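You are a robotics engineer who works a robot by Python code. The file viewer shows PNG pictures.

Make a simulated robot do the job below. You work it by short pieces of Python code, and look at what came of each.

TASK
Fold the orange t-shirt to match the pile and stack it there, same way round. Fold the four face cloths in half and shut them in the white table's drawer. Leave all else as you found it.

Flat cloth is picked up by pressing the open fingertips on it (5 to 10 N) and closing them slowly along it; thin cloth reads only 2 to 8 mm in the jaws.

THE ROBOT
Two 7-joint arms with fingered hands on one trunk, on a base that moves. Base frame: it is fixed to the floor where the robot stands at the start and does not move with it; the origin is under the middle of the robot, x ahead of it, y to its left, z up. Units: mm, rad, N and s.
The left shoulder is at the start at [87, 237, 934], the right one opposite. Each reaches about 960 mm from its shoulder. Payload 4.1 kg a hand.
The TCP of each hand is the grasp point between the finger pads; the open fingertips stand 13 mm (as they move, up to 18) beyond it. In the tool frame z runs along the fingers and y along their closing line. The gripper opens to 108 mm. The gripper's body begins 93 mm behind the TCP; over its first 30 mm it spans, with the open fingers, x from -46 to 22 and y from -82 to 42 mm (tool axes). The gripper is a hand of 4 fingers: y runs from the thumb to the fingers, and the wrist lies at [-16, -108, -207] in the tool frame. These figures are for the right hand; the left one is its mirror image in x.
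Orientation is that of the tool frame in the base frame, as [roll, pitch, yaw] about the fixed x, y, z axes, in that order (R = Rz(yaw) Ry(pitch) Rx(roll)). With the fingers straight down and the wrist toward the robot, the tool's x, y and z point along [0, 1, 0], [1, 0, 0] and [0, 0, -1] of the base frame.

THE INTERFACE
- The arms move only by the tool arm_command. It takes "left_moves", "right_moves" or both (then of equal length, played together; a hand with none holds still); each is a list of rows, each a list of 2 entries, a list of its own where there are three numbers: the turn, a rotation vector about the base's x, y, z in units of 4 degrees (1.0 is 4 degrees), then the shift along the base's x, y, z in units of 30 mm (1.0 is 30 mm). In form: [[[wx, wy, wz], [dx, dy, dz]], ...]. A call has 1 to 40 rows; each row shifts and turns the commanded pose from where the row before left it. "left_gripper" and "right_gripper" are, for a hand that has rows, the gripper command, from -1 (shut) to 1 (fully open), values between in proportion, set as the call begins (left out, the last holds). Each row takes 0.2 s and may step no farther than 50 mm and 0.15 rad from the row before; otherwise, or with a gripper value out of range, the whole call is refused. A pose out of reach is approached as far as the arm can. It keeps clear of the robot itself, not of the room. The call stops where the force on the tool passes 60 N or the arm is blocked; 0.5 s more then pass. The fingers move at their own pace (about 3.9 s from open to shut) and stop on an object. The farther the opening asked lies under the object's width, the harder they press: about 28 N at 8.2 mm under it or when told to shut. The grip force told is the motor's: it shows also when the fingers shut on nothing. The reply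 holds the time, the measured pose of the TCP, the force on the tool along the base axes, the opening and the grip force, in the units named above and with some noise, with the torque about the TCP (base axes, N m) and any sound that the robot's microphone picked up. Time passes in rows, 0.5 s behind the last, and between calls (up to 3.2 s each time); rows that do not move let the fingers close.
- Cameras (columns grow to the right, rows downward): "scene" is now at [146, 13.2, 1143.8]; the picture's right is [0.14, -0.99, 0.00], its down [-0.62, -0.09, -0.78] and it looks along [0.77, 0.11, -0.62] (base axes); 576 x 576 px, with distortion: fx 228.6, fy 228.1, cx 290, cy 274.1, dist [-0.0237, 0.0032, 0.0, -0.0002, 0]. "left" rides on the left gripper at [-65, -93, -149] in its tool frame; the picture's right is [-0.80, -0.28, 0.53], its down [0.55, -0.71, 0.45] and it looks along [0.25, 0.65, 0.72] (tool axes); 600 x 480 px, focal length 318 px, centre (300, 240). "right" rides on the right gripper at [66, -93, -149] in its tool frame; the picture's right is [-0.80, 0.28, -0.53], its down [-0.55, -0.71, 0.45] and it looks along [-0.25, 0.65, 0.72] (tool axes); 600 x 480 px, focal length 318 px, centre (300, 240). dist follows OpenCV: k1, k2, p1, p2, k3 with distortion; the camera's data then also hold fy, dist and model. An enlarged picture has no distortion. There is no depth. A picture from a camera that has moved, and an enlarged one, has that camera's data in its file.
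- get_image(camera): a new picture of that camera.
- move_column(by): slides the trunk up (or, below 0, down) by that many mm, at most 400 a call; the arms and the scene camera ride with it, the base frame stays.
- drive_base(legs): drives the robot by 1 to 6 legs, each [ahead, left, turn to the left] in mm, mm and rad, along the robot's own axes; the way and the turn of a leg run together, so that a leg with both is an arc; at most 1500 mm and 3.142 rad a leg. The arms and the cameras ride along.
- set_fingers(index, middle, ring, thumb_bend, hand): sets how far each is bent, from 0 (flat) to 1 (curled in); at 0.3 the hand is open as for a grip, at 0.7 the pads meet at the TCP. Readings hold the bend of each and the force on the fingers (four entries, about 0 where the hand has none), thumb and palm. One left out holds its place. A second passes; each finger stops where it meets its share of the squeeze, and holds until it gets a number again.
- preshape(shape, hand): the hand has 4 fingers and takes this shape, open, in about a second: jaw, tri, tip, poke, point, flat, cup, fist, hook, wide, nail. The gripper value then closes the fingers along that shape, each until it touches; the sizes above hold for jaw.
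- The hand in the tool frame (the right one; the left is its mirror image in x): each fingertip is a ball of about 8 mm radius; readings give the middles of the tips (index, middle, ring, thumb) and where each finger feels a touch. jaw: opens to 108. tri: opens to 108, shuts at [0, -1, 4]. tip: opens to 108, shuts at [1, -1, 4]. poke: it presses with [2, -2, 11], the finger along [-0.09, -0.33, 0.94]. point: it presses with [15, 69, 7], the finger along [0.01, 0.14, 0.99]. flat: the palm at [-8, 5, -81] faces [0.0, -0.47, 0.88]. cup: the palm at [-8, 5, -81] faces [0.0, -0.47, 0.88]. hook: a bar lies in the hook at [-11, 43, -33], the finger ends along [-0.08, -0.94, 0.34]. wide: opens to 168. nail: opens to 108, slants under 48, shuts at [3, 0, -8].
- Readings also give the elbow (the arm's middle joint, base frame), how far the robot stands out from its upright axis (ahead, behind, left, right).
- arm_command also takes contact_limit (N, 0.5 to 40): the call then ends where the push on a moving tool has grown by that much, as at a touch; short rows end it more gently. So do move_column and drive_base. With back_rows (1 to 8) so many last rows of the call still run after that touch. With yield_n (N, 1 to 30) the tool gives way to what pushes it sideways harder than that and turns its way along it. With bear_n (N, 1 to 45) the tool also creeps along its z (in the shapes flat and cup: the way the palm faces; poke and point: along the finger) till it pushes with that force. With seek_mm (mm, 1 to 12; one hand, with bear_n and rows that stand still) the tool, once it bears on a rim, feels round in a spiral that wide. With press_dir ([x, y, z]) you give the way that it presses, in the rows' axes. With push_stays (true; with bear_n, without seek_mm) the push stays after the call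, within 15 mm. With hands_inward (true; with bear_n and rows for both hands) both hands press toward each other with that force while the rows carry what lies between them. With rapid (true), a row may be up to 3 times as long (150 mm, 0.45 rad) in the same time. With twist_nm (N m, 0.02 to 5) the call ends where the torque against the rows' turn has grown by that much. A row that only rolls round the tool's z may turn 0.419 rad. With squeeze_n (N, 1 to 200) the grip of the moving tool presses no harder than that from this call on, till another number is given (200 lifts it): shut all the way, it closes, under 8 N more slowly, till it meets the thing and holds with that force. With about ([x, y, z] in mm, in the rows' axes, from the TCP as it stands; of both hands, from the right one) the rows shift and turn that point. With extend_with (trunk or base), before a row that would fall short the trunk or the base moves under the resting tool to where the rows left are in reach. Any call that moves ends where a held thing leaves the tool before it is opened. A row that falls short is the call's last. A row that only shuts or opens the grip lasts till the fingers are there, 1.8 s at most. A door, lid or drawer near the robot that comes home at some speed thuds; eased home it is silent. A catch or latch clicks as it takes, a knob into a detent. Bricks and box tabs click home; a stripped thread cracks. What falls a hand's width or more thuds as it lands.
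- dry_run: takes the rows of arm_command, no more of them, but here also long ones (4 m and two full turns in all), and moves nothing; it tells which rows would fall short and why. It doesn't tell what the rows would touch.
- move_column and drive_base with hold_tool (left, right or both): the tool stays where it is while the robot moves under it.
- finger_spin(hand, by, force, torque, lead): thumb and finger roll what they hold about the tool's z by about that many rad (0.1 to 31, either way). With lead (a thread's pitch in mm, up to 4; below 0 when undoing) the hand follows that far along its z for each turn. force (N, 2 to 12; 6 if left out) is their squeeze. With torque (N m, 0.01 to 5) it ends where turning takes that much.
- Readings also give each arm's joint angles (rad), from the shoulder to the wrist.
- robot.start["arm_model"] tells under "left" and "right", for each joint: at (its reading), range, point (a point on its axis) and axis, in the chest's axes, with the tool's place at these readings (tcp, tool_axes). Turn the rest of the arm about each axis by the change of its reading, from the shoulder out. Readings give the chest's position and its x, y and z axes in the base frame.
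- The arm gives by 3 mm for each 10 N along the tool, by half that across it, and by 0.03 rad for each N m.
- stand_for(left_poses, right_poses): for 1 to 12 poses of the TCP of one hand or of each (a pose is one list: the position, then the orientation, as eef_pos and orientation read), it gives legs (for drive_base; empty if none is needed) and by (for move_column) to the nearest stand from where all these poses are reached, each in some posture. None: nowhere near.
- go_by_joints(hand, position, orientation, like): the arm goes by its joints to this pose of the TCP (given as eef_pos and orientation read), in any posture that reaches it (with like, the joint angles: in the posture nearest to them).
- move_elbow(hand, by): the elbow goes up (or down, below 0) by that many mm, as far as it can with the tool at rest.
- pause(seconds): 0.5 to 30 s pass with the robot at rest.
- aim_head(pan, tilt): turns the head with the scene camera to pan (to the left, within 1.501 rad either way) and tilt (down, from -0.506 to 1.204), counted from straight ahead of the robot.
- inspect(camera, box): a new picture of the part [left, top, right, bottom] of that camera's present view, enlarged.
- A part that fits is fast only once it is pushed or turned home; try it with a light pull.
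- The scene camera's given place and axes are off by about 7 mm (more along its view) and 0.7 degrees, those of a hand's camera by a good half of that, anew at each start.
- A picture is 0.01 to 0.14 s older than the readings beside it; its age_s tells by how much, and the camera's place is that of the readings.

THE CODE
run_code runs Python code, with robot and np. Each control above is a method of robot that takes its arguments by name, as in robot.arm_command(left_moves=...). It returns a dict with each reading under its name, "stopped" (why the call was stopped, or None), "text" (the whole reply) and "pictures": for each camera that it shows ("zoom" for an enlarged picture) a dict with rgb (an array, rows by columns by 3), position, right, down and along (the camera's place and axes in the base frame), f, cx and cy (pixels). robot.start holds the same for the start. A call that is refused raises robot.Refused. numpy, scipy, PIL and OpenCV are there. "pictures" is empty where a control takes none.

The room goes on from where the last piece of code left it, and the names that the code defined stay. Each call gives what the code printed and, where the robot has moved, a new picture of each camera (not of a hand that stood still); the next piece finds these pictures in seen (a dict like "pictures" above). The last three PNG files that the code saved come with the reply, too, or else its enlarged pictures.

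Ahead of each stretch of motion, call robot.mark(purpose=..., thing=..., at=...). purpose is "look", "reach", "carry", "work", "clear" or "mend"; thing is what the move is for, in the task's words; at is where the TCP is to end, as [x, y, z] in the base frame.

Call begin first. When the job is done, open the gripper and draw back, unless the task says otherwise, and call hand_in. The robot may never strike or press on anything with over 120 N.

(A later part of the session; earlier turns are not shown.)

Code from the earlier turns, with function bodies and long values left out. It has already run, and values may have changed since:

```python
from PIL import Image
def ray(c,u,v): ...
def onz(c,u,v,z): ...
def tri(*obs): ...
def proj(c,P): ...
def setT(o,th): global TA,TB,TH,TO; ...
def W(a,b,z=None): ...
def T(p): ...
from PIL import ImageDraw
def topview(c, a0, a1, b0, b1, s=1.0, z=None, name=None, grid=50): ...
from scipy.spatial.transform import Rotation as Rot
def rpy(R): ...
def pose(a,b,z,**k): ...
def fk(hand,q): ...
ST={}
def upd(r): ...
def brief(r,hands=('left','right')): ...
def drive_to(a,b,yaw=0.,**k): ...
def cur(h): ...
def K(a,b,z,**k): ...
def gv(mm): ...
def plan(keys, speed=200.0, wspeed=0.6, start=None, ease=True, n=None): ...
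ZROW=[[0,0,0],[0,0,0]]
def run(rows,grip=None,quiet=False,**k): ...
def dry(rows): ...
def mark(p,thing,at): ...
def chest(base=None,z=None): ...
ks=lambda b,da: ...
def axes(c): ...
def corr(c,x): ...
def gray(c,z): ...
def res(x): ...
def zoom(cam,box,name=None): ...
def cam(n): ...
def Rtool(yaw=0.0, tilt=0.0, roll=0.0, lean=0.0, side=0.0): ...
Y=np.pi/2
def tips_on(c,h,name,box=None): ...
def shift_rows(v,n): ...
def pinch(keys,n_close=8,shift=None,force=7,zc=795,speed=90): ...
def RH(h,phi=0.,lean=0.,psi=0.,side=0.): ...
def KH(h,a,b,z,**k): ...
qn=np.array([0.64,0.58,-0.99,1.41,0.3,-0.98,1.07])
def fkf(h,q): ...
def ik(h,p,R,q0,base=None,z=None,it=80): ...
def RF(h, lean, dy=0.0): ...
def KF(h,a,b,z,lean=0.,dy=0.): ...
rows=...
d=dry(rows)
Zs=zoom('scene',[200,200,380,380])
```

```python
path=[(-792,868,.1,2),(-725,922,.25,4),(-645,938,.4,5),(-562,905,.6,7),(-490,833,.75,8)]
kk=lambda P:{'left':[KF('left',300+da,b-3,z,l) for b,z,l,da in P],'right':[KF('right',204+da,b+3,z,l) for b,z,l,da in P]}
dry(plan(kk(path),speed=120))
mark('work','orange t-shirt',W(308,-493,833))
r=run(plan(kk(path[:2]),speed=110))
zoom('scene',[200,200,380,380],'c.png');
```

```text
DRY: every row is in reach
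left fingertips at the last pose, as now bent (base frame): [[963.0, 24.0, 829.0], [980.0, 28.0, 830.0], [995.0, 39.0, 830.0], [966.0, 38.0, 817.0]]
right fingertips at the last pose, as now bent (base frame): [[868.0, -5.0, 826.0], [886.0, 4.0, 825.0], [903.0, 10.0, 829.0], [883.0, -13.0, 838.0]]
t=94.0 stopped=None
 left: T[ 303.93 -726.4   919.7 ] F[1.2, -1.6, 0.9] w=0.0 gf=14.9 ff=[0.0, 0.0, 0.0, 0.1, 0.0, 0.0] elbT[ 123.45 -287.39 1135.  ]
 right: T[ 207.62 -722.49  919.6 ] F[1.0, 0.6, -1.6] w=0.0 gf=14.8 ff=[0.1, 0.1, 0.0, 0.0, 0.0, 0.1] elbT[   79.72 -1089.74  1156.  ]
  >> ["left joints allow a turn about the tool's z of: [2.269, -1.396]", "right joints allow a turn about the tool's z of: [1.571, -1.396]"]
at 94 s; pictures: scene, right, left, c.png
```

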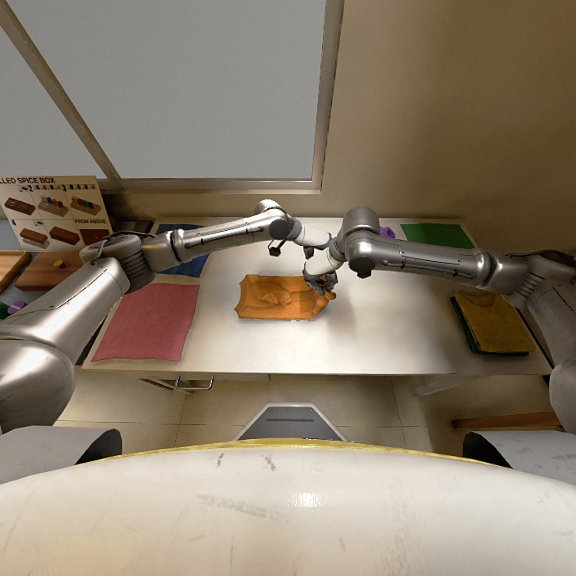

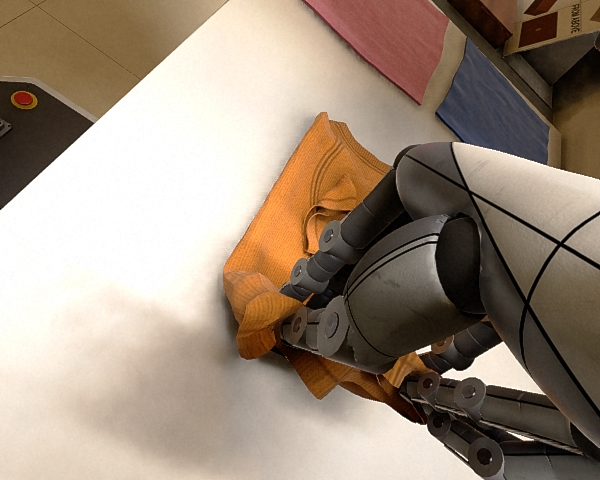

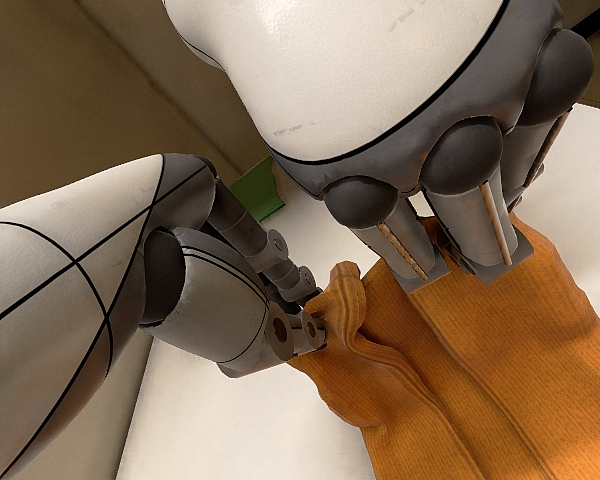

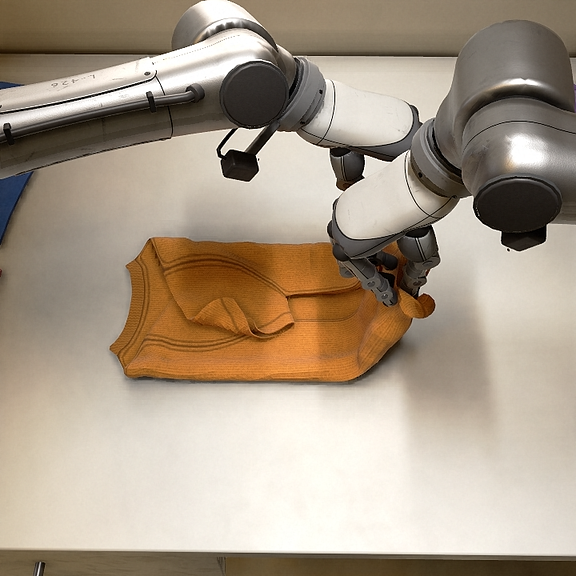

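```python
r=run(plan(kk(path[2:]),speed=110))
Zs=zoom('scene',[200,200,380,380],'c.png');topview(Zs,100,450,-800,-350,2,z=795,name='a.png',grid=25);
```

```text
t=98.4 stopped=None
 left: T[ 307.78 -493.44  832.4 ] F[2.3, -0.7, 0.6] w=0.0 gf=14.9 ff=[0.0, 0.0, 0.0, 0.0, 0.1, 0.0] elbT[  13.72 -211.1  1053.  ]
 right: T[ 212.32 -486.54  832.4 ] F[-1.9, 1.8, 0.7] w=0.0 gf=15.2 ff=[0.0, 0.1, 0.0, 0.0, 0.0, 0.1] elbT[ 132.8  -743.22 1154.  ]
  >> ["left joints allow a turn about the tool's z of: [1.745, -1.222]", "right joints allow a turn about the tool's z of: [1.396, -0.524]"]
at 98 s; pictures: scene, right, left, c.png, a.png
```

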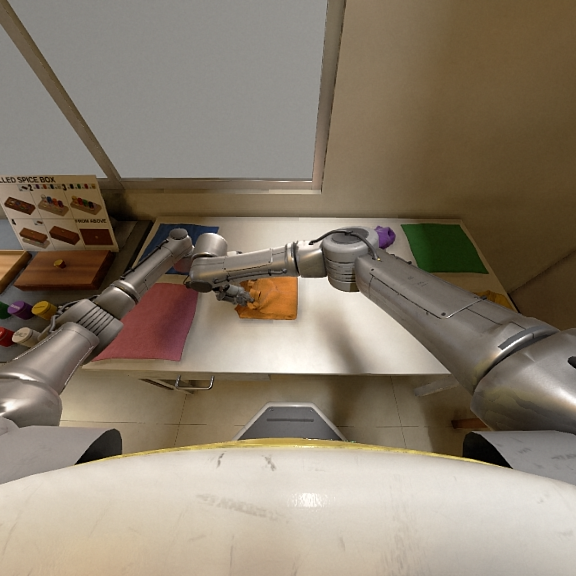

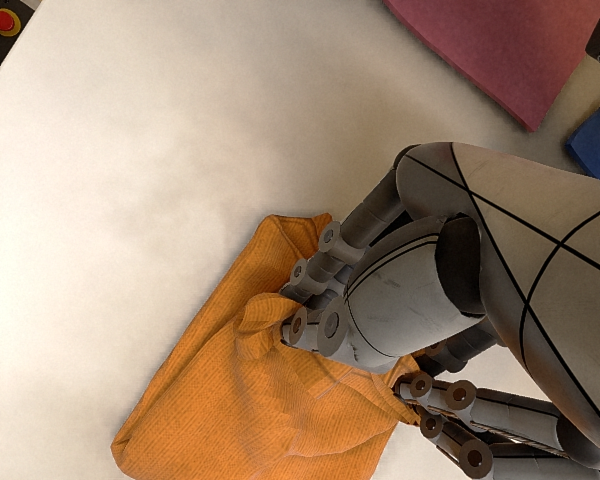

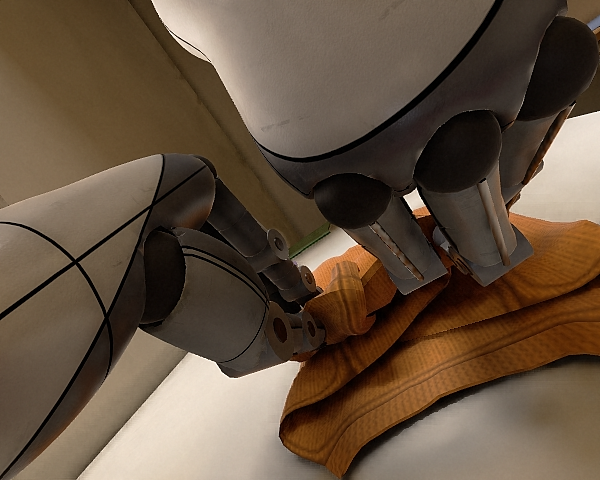

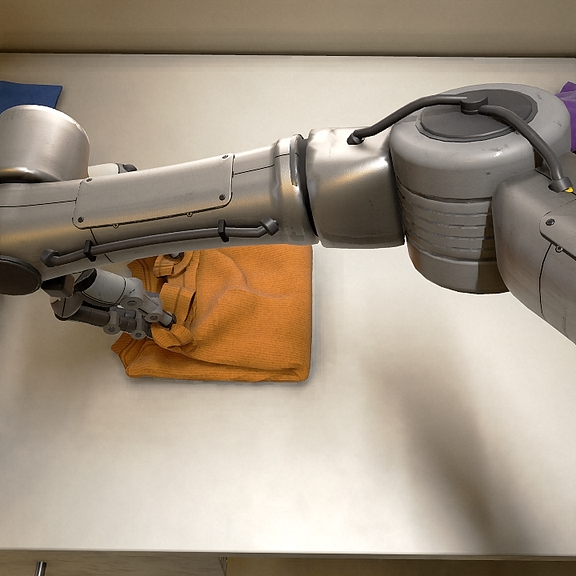

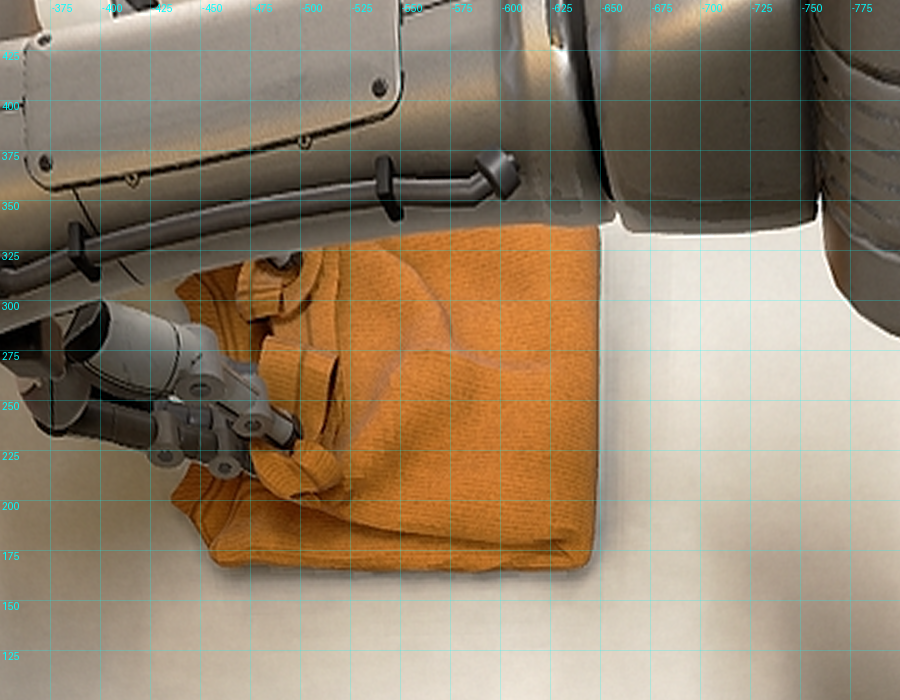

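```python
o=dict(psi=0.26,side=0.12)
for base in [(-270,-330,-0.85),(-270,-380,-0.75),(-270,-300,-0.7),(-270,-400,-0.6)]:
    print(base,end=' ')
    for h,a in(('left',318),('right',200)):
        q=qn
        for k in [KH(h,a,-628,800,phi=-Y,lean=-.15,**o),KH(h,a,-560,1030,phi=-Y,lean=0,**o)]:
            q,e,el,m=ik(h,*k,q,base=base);print(h,round(e),round(m,2),end='; ')
    print()
BASE=(-270,-320,-0.8)
def via_base(k,base):
    # pose that, after the base has moved to `base`, becomes k
    x,y,h=ST['robot x, y, heading'];B=W(base[0],base[1],0);Rz=Rot.from_euler('z',h-(TH+base[2])).as_matrix()
    return (np.array([x,y,0])+Rz@(k[0]-B),Rz@k[1])
kl=via_base(KH('left',325,-600,930,phi=-Y,lean=0,**o),BASE);kr=via_base(KH('right',195,-600,930,phi=-Y,lean=0,**o),BASE)
print(T(kl[0]),T(kr[0]))
st={'left':KF('left',308,-478,832,.75),'right':KF('right',212,-472,832,.75)}
pre=plan({'left':[KF('left',312,-440,862,.7),KF('left',335,-390,920,.35),kl],'right':[KF('right',210,-440,865,.65),KF('right',205,-450,925,.2,dy=-.6),kr]},speed=150,wspeed=.7,start=st)
rows={h:shift_rows(15*TB,4)+[ZROW]+pre[h] for h in pre}
print(len(rows['left']));d=dry(rows)
```

```text
(-270, -330, -0.85) left 0 0.99; left 0 0.46; right 0 0.33; right 0 0.29; 
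(-270, -380, -0.75) left 0 0.95; left 0 0.45; right 0 0.28; right 57 0.0; 
(-270, -300, -0.7) left 0 0.97; left 0 0.62; right 0 0.4; right 9 0.0; 
(-270, -400, -0.6) left 0 1.05; left 0 0.52; right 0 0.27; right 61 0.0; 
[ 328.94 -397.55  930.  ] [ 239.45 -491.85  930.  ]
28
DRY: every row is in reach
left fingertips at the last pose, as now bent (base frame): [[952.0, 117.0, 927.0], [964.0, 129.0, 925.0], [972.0, 146.0, 927.0], [943.0, 134.0, 926.0]]
right fingertips at the last pose, as now bent (base frame): [[910.0, 15.0, 927.0], [909.0, -3.0, 925.0], [903.0, -20.0, 927.0], [892.0, 8.0, 927.0]]
at 98 s; pictures: scene
```

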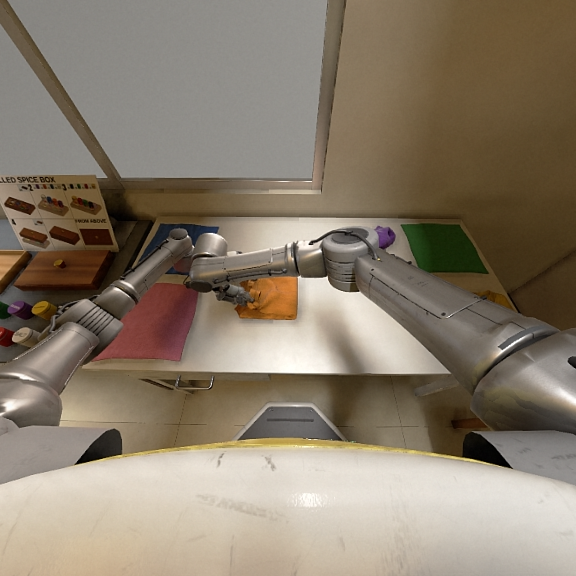

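```python
HS=np.array([[9,20,0,9],[-28,20,-3,9],[0,-20,0,9],[14,45,-45,14],[-38,45,-45,14],[-5,-45,-45,16],[12,30,-85,18],[-36,30,-85,18],[-12,-10,-105,40],[-8,-55,-100,26],[-14,-55,-145,38],[66,-95,-155,24],[40,-105,-175,12],[-16,-108,-207,52]],float)
def spheres(h,p,R):
    S=HS.copy()
    if h=='left':S[:,0]*=-1
    return p+S[:,:3]@R.T,S[:,3]
def poses_of(h,rows):
    p,R=cur(h);out=[]
    for w,d in rows:
        p=p+np.array(d)*30;R=Rot.from_rotvec(np.array(w)*np.radians(4)).as_matrix()@R;out.append((p,R))
    return out
def gaps(rows):
    N=len(next(iter(rows.values())));PS={h:poses_of(h,rows.get(h,[ZROW]*N)) for h in('left','right')};g=[];zl=[]
    for i in range(N):
        (A,ra),(B,rb)=[spheres(h,*PS[h][i]) for h in('left','right')]
        g.append((np.linalg.norm(A[:,None]-B[None],axis=2)-ra[:,None]-rb[None]).min())
        zl.append(min((A[3:,2]-ra[3:]).min(),(B[3:,2]-rb[3:]).min()))
    print('min gap',round(min(g)),'at',int(np.argmin(g)),'lowest body z',round(min(zl)),'at',int(np.argmin(zl)));return min(g)
if gaps(rows)>10:
    mark('clear','orange t-shirt',kl[0])
    r=run(rows,grip=30)
    Zs=zoom('scene',[200,200,380,380],'c.png')
```

```text
min gap 16 at 0 lowest body z 819 at 0
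t=104.5 stopped=None
 left: T[ 329.65 -397.08  930.5 ] F[-0.4, 1.1, 0.4] w=30.3 gf=0.1 ff=[0.0, 0.0, 0.1, 0.0, 0.1, 0.1] elbT[  13.49  -99.31 1196.  ]
 right: T[ 239.32 -491.64  931.  ] F[0.0, 3.0, 0.7] w=29.6 gf=0.0 ff=[0.1, 0.0, 0.0, 0.0, 0.1, 0.1] elbT[ 100.38 -806.77 1076.  ]
  >> ["left joints allow a turn about the tool's z of: [2.793, -0.524]", "right joints allow a turn about the tool's z of: [0.0, -3.665]"]
at 104 s; pictures: scene, right, left, c.png
```

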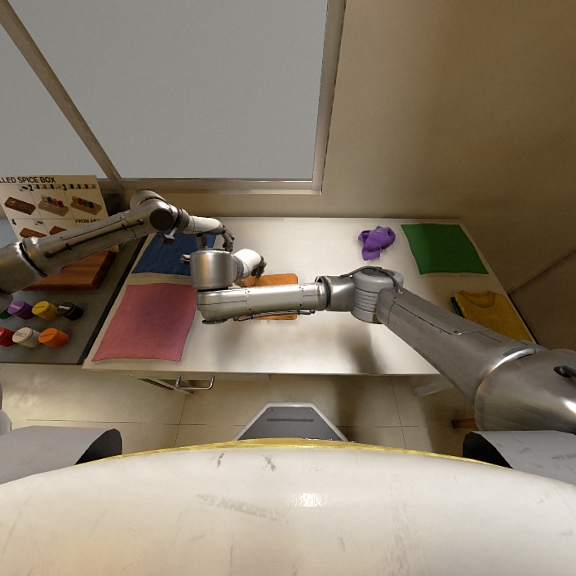

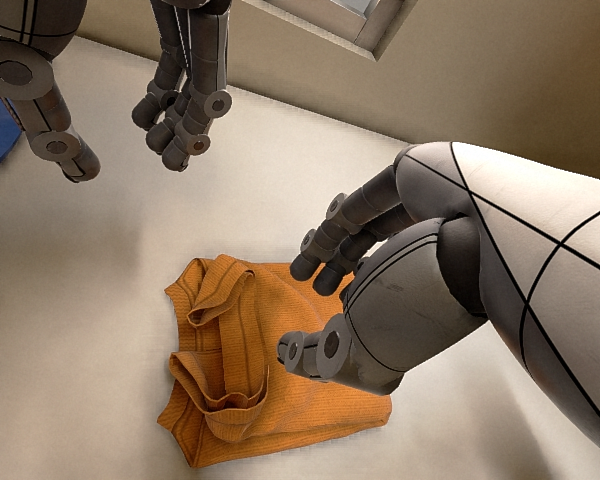

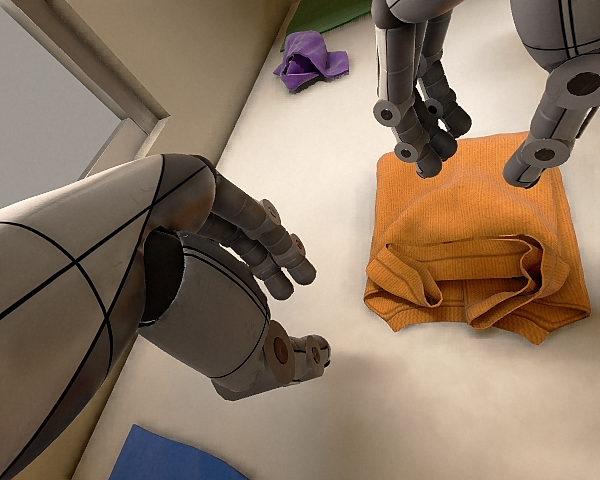

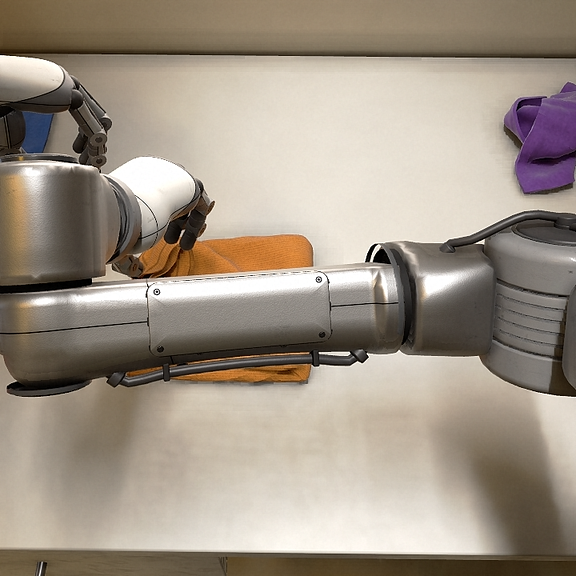

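```python
Rz_=zoom('right',[130,230,410,480],'a.png');Lz_=zoom('left',[340,110,600,360],'b.png')
Rc=cam('right');Lc=cam('left')
for nm,ob in dict(collarfar=[(Rc,165,291),(Lc,396,332)],collarnear=[(Rc,157,420),(Lc,538,345)],shouldernear=[(Rc,193,466),(Lc,592,317)],foldnear=[(Rc,389,420),(Lc,553,135)],farloop=[(Rc,197,322),(Lc,436,306)],nearloop=[(Rc,173,353),(Lc,470,322)],hemnear=[(Rc,267,378),(Lc,520,237)]).items():
    p,e=tri(*ob);print(nm,T(p),np.round(e,1))
```

```text
collarfar [ 314.16 -435.52  775.98] [0.4 0.4]
collarnear [ 204.73 -434.1   773.59] [0.4 0.4]
shouldernear [ 167.71 -461.88  768.1 ] [0.7 0.7]
foldnear [ 167.19 -658.53  780.31] [3.5 3.5]
farloop [ 279.83 -462.85  780.26] [2.2 2.2]
nearloop [ 250.39 -441.55  796.86] [0.3 0.3]
hemnear [ 214.81 -504.09  829.68] [4.4 4.4]
at 104 s; pictures: a.png, b.png
```

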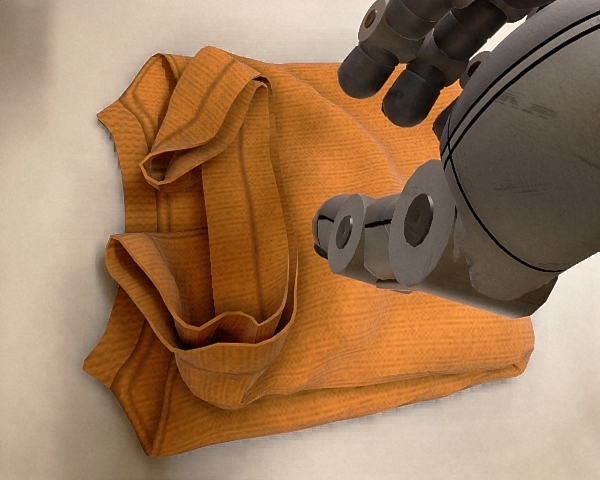

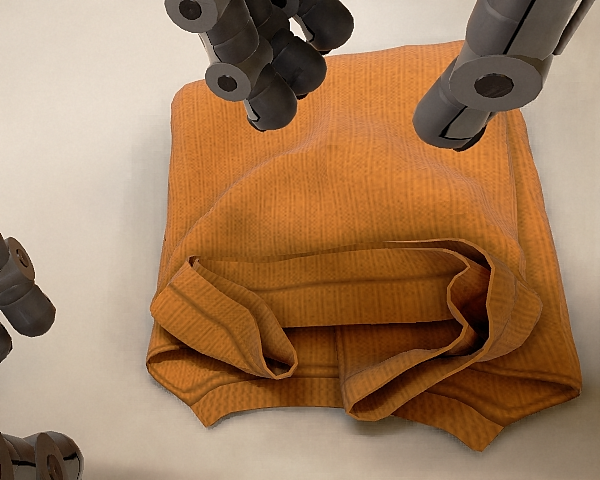

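```python
kR=lambda z:K(255,-628,z,yaw=1.05,tilt=.3)
kLs=lambda b,z:KH('left',258,b,z,psi=.26,side=.2)
rows=plan({'left':[KH('left',290,-480,900,psi=.6,side=.2),kLs(-545,862),kLs(-546,840)],'right':[K(245,-600,900,yaw=.4,tilt=.15),kR(840),kR(803)]},speed=160,wspeed=.7)
g=gaps(rows);d=dry(rows)
if g>8 and 'every row' in d['text']:
    mark('mend','orange t-shirt',W(255,-628,800))
    r=run(rows,grip={'left':66,'right':8})
    r=run({'right':[ZROW]*4},bear_n=5,push_stays=True)
    Lc=cam('left');tips_on(Lc,'left','a.png');zoom('scene',[200,200,380,380],'c.png')
```

```text
min gap 20 at 17 lowest body z 817 at 17
DRY: every row is in reach
left fingertips at the last pose, as now bent (base frame): [[966.0, -45.0, 839.0], [964.0, -27.0, 836.0], [962.0, -9.0, 836.0], [919.0, -42.0, 836.0]]
right fingertips at the last pose, as now bent (base frame): [[965.0, -91.0, 805.0], [983.0, -94.0, 806.0], [1000.0, -97.0, 810.0], [968.0, -137.0, 793.0]]
t=108.6 stopped=None
 left: T[ 257.49 -547.52  840.2 ] F[1.9, -1.1, 1.2] w=66.3 gf=0.0 ff=[0.0, 0.1, 0.0, 0.0, 0.0, 0.0] elbT[ -72.24 -213.94  999.  ]
 right: T[ 254.85 -629.62  803.6 ] F[-1.5, -0.7, 5.0] w=7.1 gf=0.1 ff=[0.0, 0.0, 0.0, 0.1, 0.0, 0.0] elbT[   63.94 -1064.23  1106.  ]
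  >> ["left joints allow a turn about the tool's z of: [1.047, -1.396]", "right joints allow a turn about the tool's z of: [1.92, -3.665]"]
t=109.6 stopped=None
 right: T[ 254.93 -629.43  803.5 ] F[-1.0, -1.1, 5.0] w=8.8 gf=0.2 ff=[0.1, 0.0, 0.1, 0.0, 0.0, 0.1] elbT[   63.94 -1064.23  1106.  ]
  >> ["right joints allow a turn about the tool's z of: [1.92, -3.665]"]
at 110 s; pictures: scene, right, left, a.png, c.png
```

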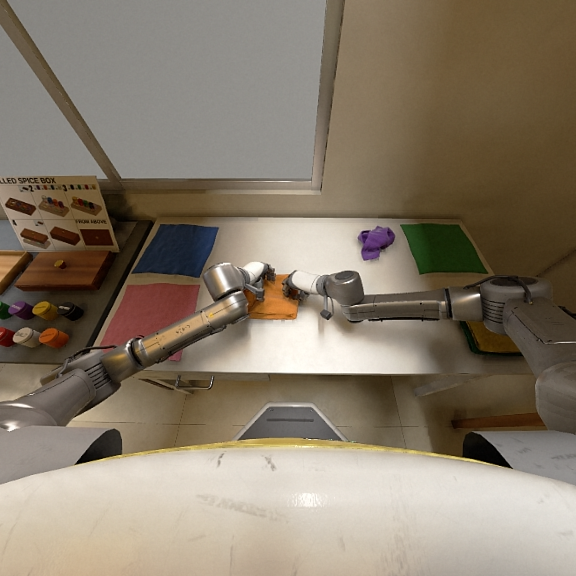

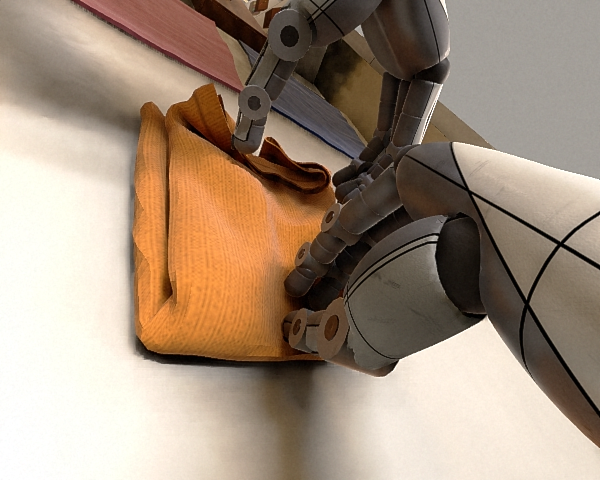

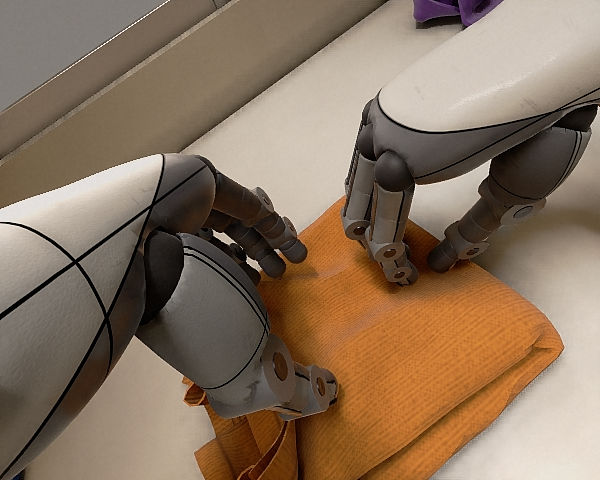

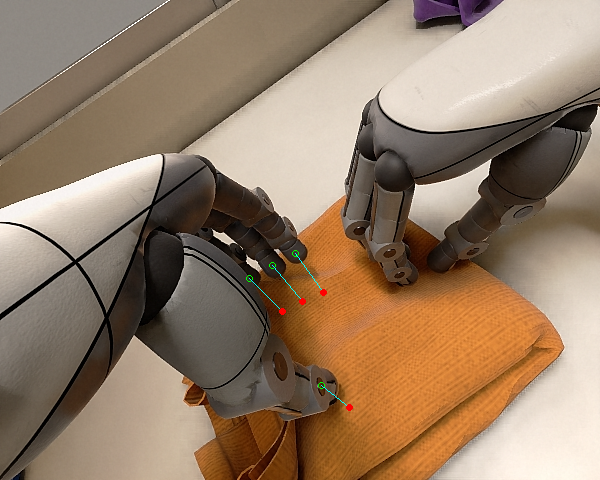

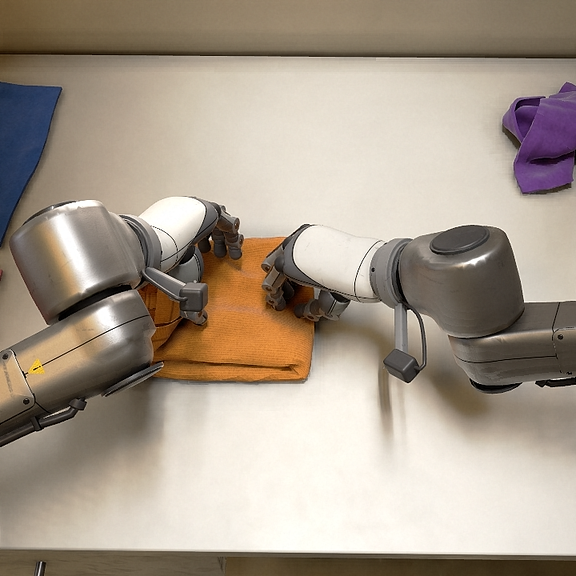

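```python
mark('mend','orange t-shirt',W(258,-420,815))
r=run(plan({'left':[kLs(-545,813),kLs(-500,811),kLs(-450,809),kLs(-415,812),kLs(-385,850)]},speed=60))
zoom('scene',[200,200,380,380],'c.png');
```

```text
t=113.9 stopped=None
 left: T[ 257.86 -385.39  850.2 ] F[1.3, -0.2, -0.7] w=66.3 gf=0.0 ff=[0.0, 0.1, 0.1, 0.0, 0.0, 0.0] elbT[-116.32  -98.93 1082.  ]
  >> ["left joints allow a turn about the tool's z of: [0.698, -2.094]"]
at 114 s; pictures: scene, left, c.png
```

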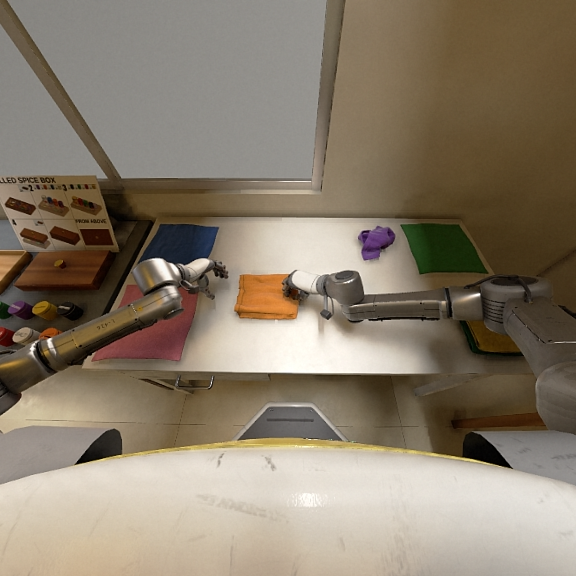

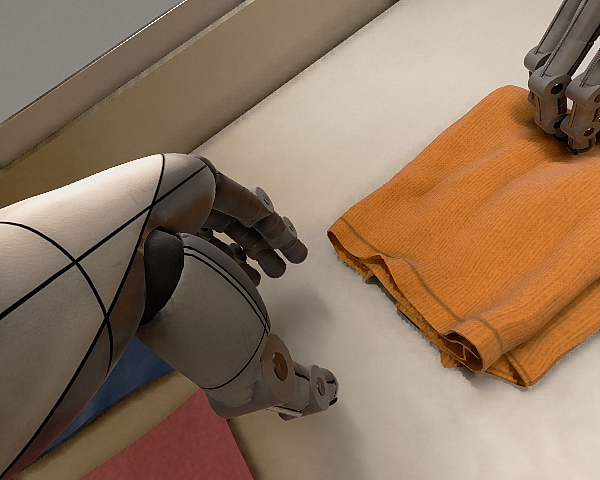

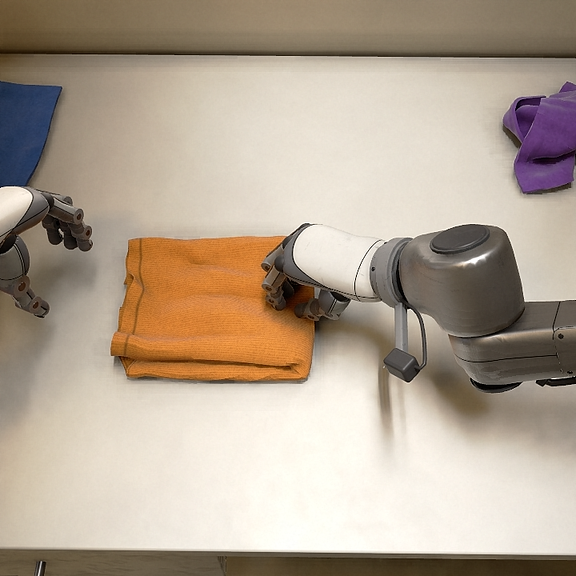

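```python
BASE=(-270,-310,-0.82)
o=dict(psi=0.26,side=0.12)
kl=via_base(KH('left',316,-630,885,phi=-Y,lean=-.1,**o),BASE);kr=via_base(KH('right',198,-630,885,phi=-Y,lean=-.1,**o),BASE)
print(T(kl[0]),T(kr[0]))
rows=plan({'left':[(W(290,-380,880),KH('left',0,0,0,psi=.6,side=.15)[1]),kl],'right':[K(252,-610,870,yaw=.7,tilt=.2),kr]},speed=170,wspeed=.7)
g=gaps(rows);d=dry(rows)
if g>8 and 'every row' in d['text']:
    mark('reach','orange t-shirt',W(198,-630,885))
    r=run(rows,grip=32)
    r=drive_to(*BASE)
    brief(r)
    r=upd(robot.aim_head(pan=0.25,tilt=0.9))
```

```text
[ 347.54 -418.95  885.  ] [ 268.04 -506.15  885.  ]
min gap 29 at 13 lowest body z 828 at 0
DRY: every row is in reach
left fingertips at the last pose, as now bent (base frame): [[1008.0, 83.0, 879.0], [1018.0, 98.0, 876.0], [1029.0, 113.0, 878.0], [948.0, 141.0, 884.0]]
right fingertips at the last pose, as now bent (base frame): [[949.0, 11.0, 881.0], [948.0, -7.0, 879.0], [946.0, -24.0, 880.0], [924.0, 6.0, 883.0]]
t=117.4 stopped=None
 left: T[ 348.4  -417.74  884.8 ] F[-0.7, 0.4, 1.1] w=32.0 gf=0.0 ff=[0.0, 0.0, 0.0, 0.1, 0.1, 0.0] elbT[  57.93 -133.91 1203.  ]
 right: T[ 267.58 -504.76  884.9 ] F[1.5, -1.1, 1.6] w=31.3 gf=0.1 ff=[0.0, 0.0, 0.0, 0.0, 0.2, 0.0] elbT[  85.51 -831.02 1053.  ]
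  >> ["left joints allow a turn about the tool's z of: [2.618, -0.524]", "right joints allow a turn about the tool's z of: [1.047, -4.189]"]
base T [-273.28 -306.26    0.  ] yaw -0.823 None
t=120.4 stopped=None
 left: T[ 315.28 -626.98  884.6 ] F[0.7, -0.9, 2.4] w=32.0 gf=0.1 ff=[0.0, 0.0, 0.0, 0.0, 0.1, 0.0] elbT[ 329.85 -221.13 1203.  ]
 right: T[ 196.45 -626.28  884.9 ] F[1.6, 0.8, -0.6] w=31.3 gf=0.2 ff=[0.0, 0.0, 0.0, 0.1, 0.1, 0.1] elbT[-168.26 -711.18 1053.  ]
at 122 s; pictures: scene, right, left
```

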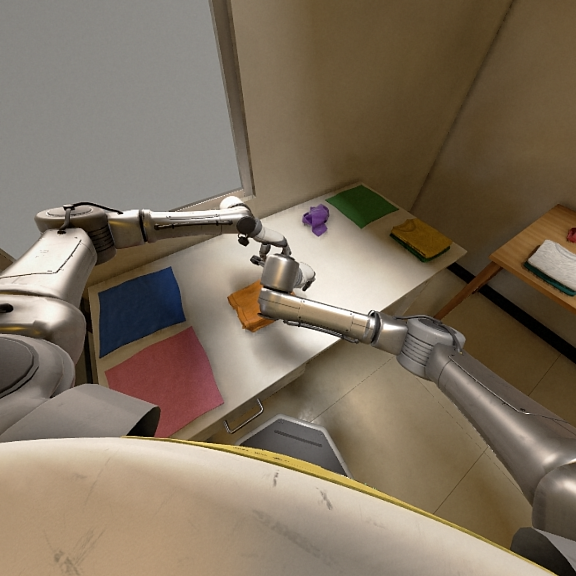

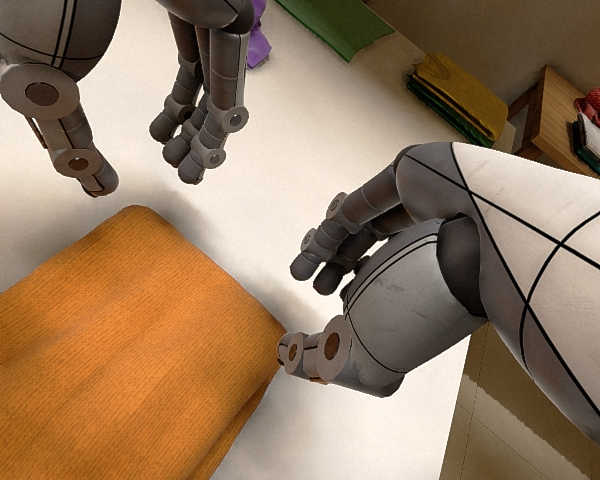

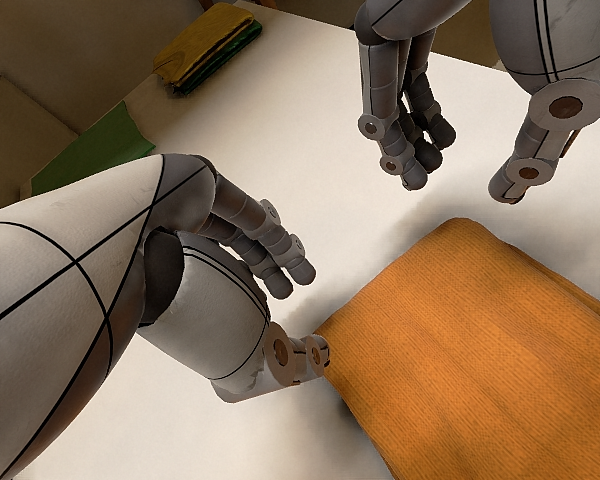

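```python
Rc=cam('right');Lc=cam('left')
def mark_other(c,h,D):
    p,R=cur(h)
    for t in ST[h+'_fingertips']:
        u,v=proj(c,p+R@np.array(t))[0];D.ellipse([u-3,v-3,u+3,v+3],outline=(0,255,0))
I=Image.new('RGB',(1200,480))
for i,c in enumerate((Rc,Lc)):
    J=Image.fromarray(c['rgb']);D=ImageDraw.Draw(J);mark_other(c,'left',D);mark_other(c,'right',D);I.paste(J,(600*i,0))
I.save('a.png')
topview(Rc,130,400,-720,-500,2.5,z=797,name='b.png',grid=25);topview(Lc,130,400,-720,-500,2.5,z=797,name='c.png',grid=25)
o=dict(psi=0.26,side=0.12)
dry(plan({h:[KH(h,a,-637,797,phi=-Y,lean=-.13,**o),KH(h,a,-590,900,phi=-Y,lean=0,**o),KH(h,a,-540,1020,phi=-Y,lean=0,**o)] for h,a in(('left',314),('right',200))}));
```

```text
DRY: every row is in reach
left fingertips at the last pose, as now bent (base frame): [[986.0, -35.0, 1017.0], [1004.0, -34.0, 1015.0], [1022.0, -33.0, 1018.0], [990.0, 12.0, 1016.0]]
right fingertips at the last pose, as now bent (base frame): [[908.0, -66.0, 1018.0], [893.0, -78.0, 1016.0], [879.0, -88.0, 1018.0], [871.0, -35.0, 1016.0]]
at 122 s; pictures: scene, a.png, b.png, c.png
```

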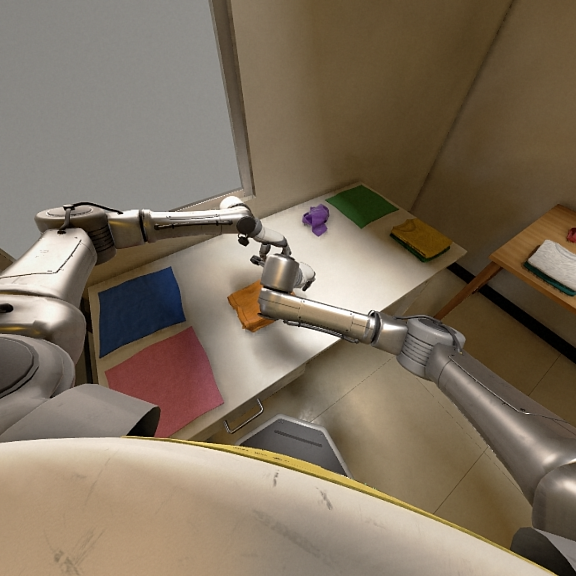

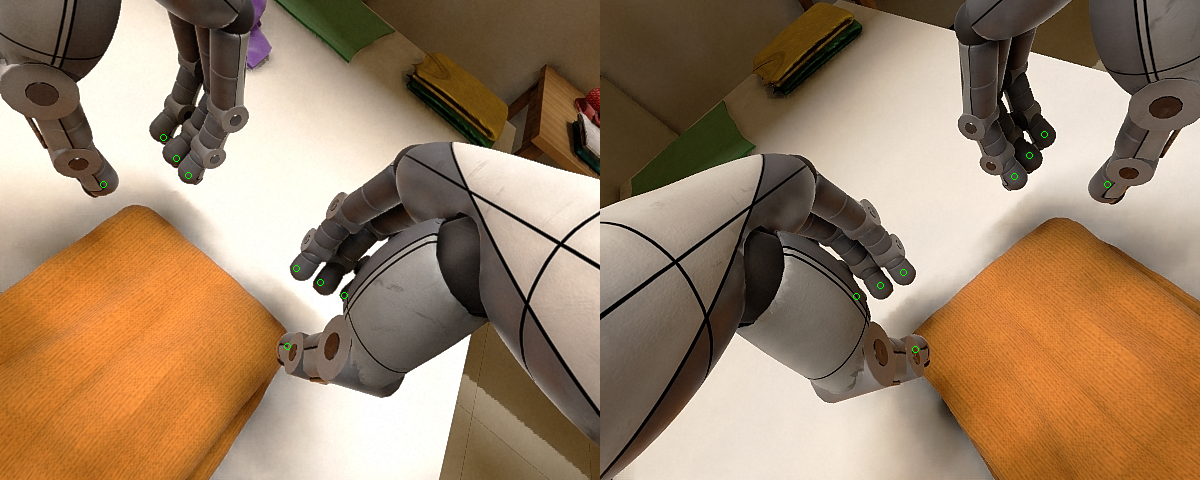

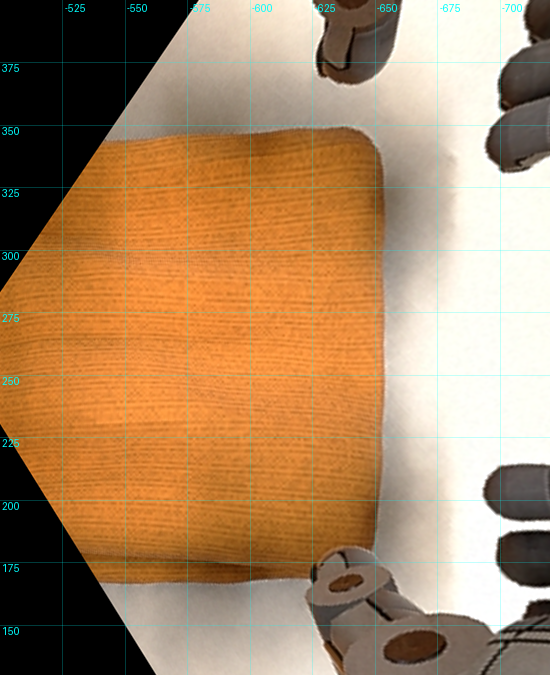

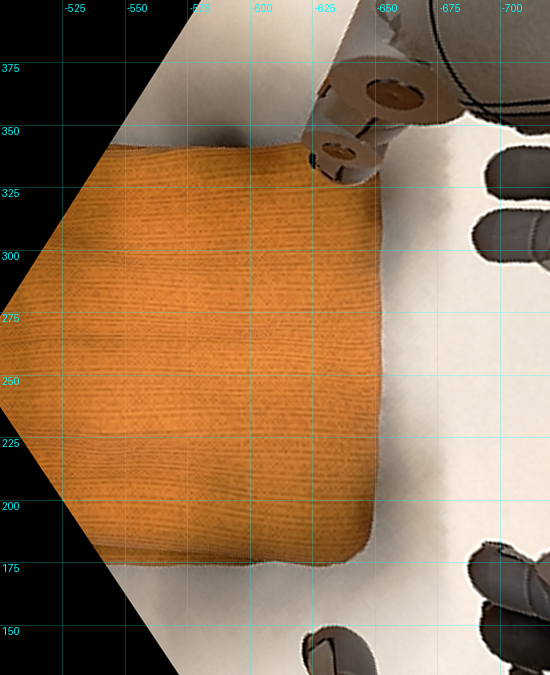

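```python
mark('reach','orange t-shirt',W(201,-638,796))
kP=lambda z:{'left':[KH('left',315,-640,z,phi=-Y,lean=-.13,**o)],'right':[KH('right',201,-638,z,phi=-Y,lean=-.13,**o)]}
rows=plan({h:kP(850)[h]+kP(799)[h] for h in('left','right')},speed=90);gaps(rows)
r=run(rows,quiet=True)
r=run({h:[ZROW]*5 for h in('left','right')},bear_n=7)
zoom('right',[200,220,400,400],'a.png')
r=run({h:shift_rows(12*TB,6)+[ZROW]*3 for h in('left','right')},grip=0,bear_n=7,squeeze_n=15)
print(ST['left_fingertips'],ST['right_fingertips'])
zoom('right',[200,220,400,400],'b.png');zoom('left',[200,220,400,400],'c.png');
```

```text
min gap 25 at 6 lowest body z 819 at 6
  >> ["left joints allow a turn about the tool's z of: [0.873, -0.524]", "right joints allow a turn about the tool's z of: [0.873, -3.142]"]
t=124.7 stopped=None
 left: T[ 314.48 -639.99  797.3 ] F[1.9, -1.0, 6.9] w=31.3 gf=0.1 ff=[0.0, 0.0, 0.0, 0.1, 0.1, 0.1] elbT[ 306.72 -258.24 1152.  ]
 right: T[ 201.17 -637.26  797.5 ] F[0.3, -1.8, 5.1] w=32.3 gf=0.1 ff=[0.1, 0.0, 0.0, 0.1, 0.0, 0.1] elbT[-180.81 -696.6  1034.  ]
  >> ["left joints allow a turn about the tool's z of: [0.873, -0.524]", "right joints allow a turn about the tool's z of: [0.873, -3.142]"]
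t=127.3 stopped=None
 left: T[ 314.38 -627.92  798.6 ] F[-0.3, -1.8, 7.8] w=0.0 gf=14.5 ff=[0.0, 0.0, 0.0, 0.1, 0.0, 0.1] elbT[ 309.23 -246.34 1154.  ]
 right: T[ 201.47 -625.24  798.5 ] F[1.8, -1.9, 6.7] w=0.0 gf=14.9 ff=[0.0, 0.0, 0.1, 0.0, 0.0, 0.1] elbT[-178.25 -690.08 1031.  ]
  >> ["left joints allow a turn about the tool's z of: [1.047, -0.524]", "right joints allow a turn about the tool's z of: [0.698, -3.142]"]
[[-10.0, 3.3, 5.1], [9.9, 6.0, 5.4], [26.9, 0.3, 1.1], [0.4, -14.3, 3.7]] [[8.6, 3.8, 4.5], [-9.6, 3.9, 6.4], [-27.0, 1.1, 0.1], [-0.4, -14.7, 4.3]]
at 128 s; pictures: scene, right, left, a.png, b.png, c.png
```

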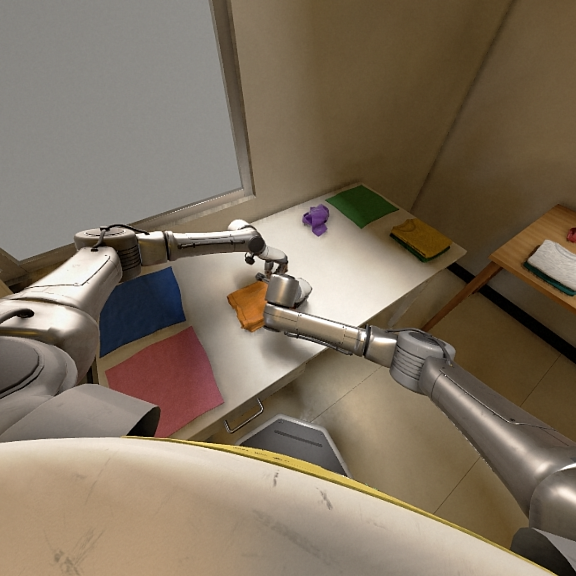

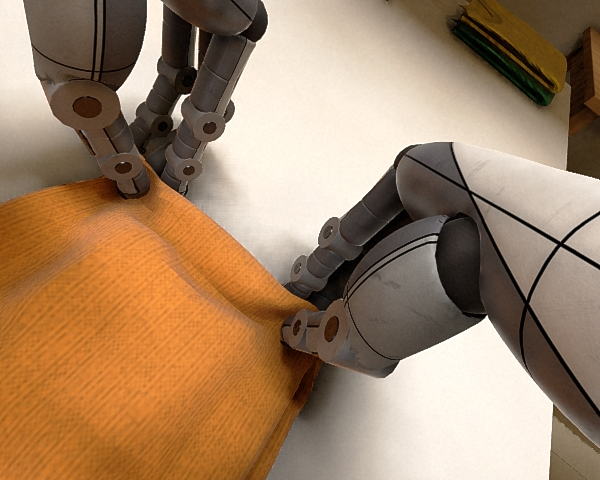

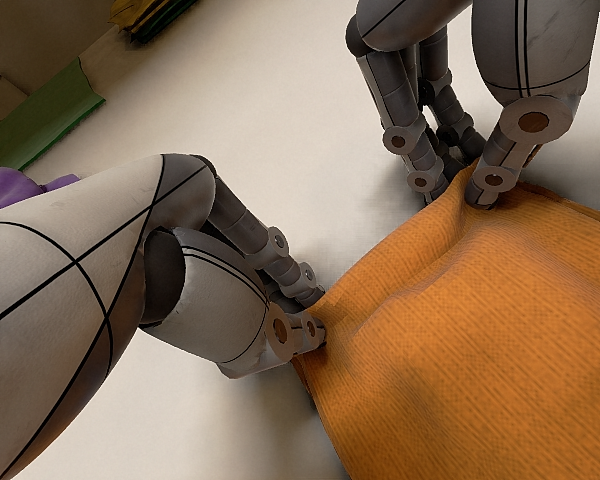

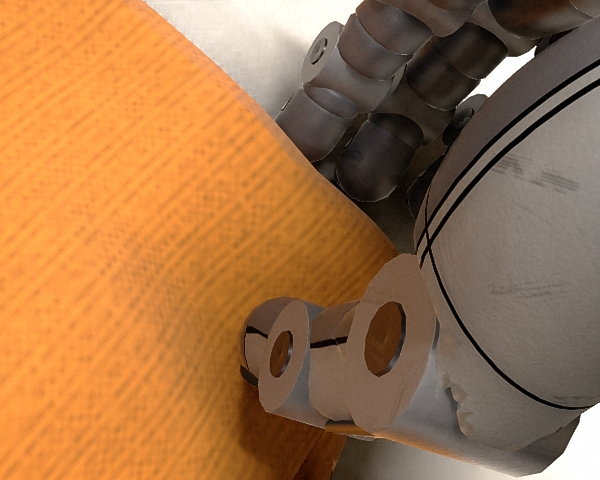

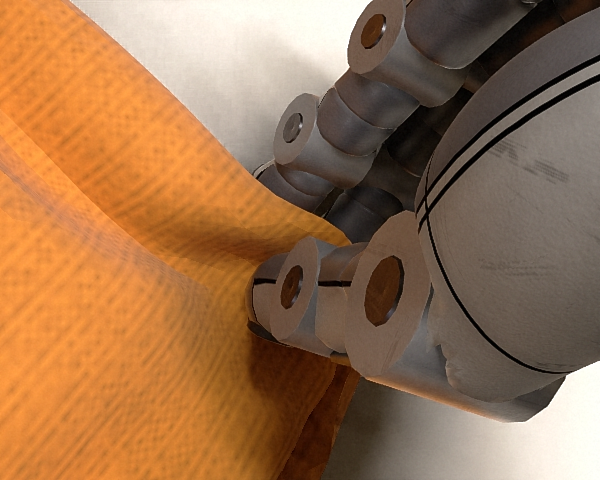

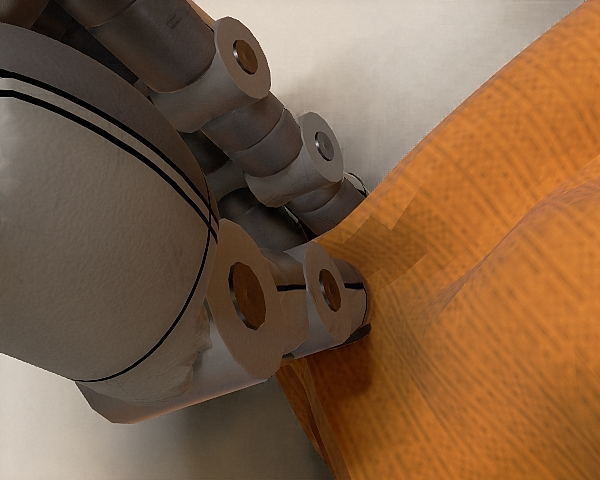

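```python
def KP(h,a,b,z,phi=0.,lean=0.,half=57.,psi=0.26,side=0.12):
    s=1 if h=='left' else -1
    return KH(h,a-s*half*np.sin(phi),b+s*half*np.cos(phi),z,phi=phi,lean=lean,psi=psi,side=side)
def both(lst): return {h:[KP(h,*k[:3],**k[3]) for k in lst] for h in('left','right')}
for base in [(-400,-1100,0),(-400,-1080,-.2),(-450,-1100,-.15),(-350,-1050,-.3)]:
    print(base,end=' ')
    for h in('left','right'):
        q=qn
        for k in [KP(h,285,-1295,1050,lean=.1),KP(h,170,-1295,920,lean=.4),KP(h,75,-1295,835,lean=.7)]:
            q,e,el,m=ik(h,*k,q,base=base);print(h[0],round(e),round(m,2),el.round(),end='; ')
    print()
mark('carry','orange t-shirt',W(258,-590,930))
r=run(plan(both([(258,-618,850,dict(phi=-Y,lean=-.13)),(258,-585,930,dict(phi=-Y,lean=-.08))]),speed=90))
zoom('scene',[200,220,340,360],'c.png');
```

```text
(-400, -1100, 0) l 0 0.74 [  59. -847. 1209.]; l 0 0.55 [ -96. -856.  996.]; l 0 0.49 [-246. -859.  931.]; r 0 0.54 [  -97. -1639.  1212.]; r 0 0.43 [ -252. -1643.  1083.]; r 0 0.68 [ -457. -1469.   968.]; 
(-400, -1080, -0.2) l 0 0.66 [ 102. -836. 1207.]; l 0 0.61 [ -86. -859.  974.]; l 0 0.53 [-222. -851.  928.]; r 0 0.71 [ -120. -1607.  1203.]; r 0 0.53 [ -280. -1609.  1061.]; r 0 0.72 [ -458. -1475.   961.]; 
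(-450, -1100, -0.15) l 0 0.77 [  40. -855. 1200.]; l 0 0.67 [-104. -857. 1002.]; l 0 0.56 [-244. -858.  936.]; r 0 0.86 [ -127. -1596.  1204.]; r 0 0.62 [ -281. -1609.  1056.]; r 0 0.79 [ -457. -1488.   952.]; 
(-350, -1050, -0.3) l 0 0.55 [ 178. -830. 1222.]; l 0 0.52 [ -82. -869.  945.]; l 0 0.49 [-191. -843.  924.]; r 0 0.64 [ -123. -1601.  1201.]; r 0 0.48 [ -290. -1594.  1067.]; r 0 0.68 [ -460. -1456.   973.]; 
t=130.0 stopped=None
 left: T[ 315.07 -584.48  928.2 ] F[-0.9, 0.6, 1.0] w=0.0 gf=15.0 ff=[0.0, 0.0, 0.0, 0.0, 0.0, 0.0] elbT[ 334.69 -170.4  1228.  ]
 right: T[ 201.49 -585.19  927.4 ] F[2.1, 1.5, -0.5] w=0.0 gf=15.4 ff=[0.1, 0.0, 0.0, 0.0, 0.1, 0.1] elbT[-142.62 -686.86 1060.  ]
  >> ["left joints allow a turn about the tool's z of: [2.967, -0.524]", "right joints allow a turn about the tool's z of: [0.698, -3.665]"]
at 130 s; pictures: scene, right, left, c.png
```

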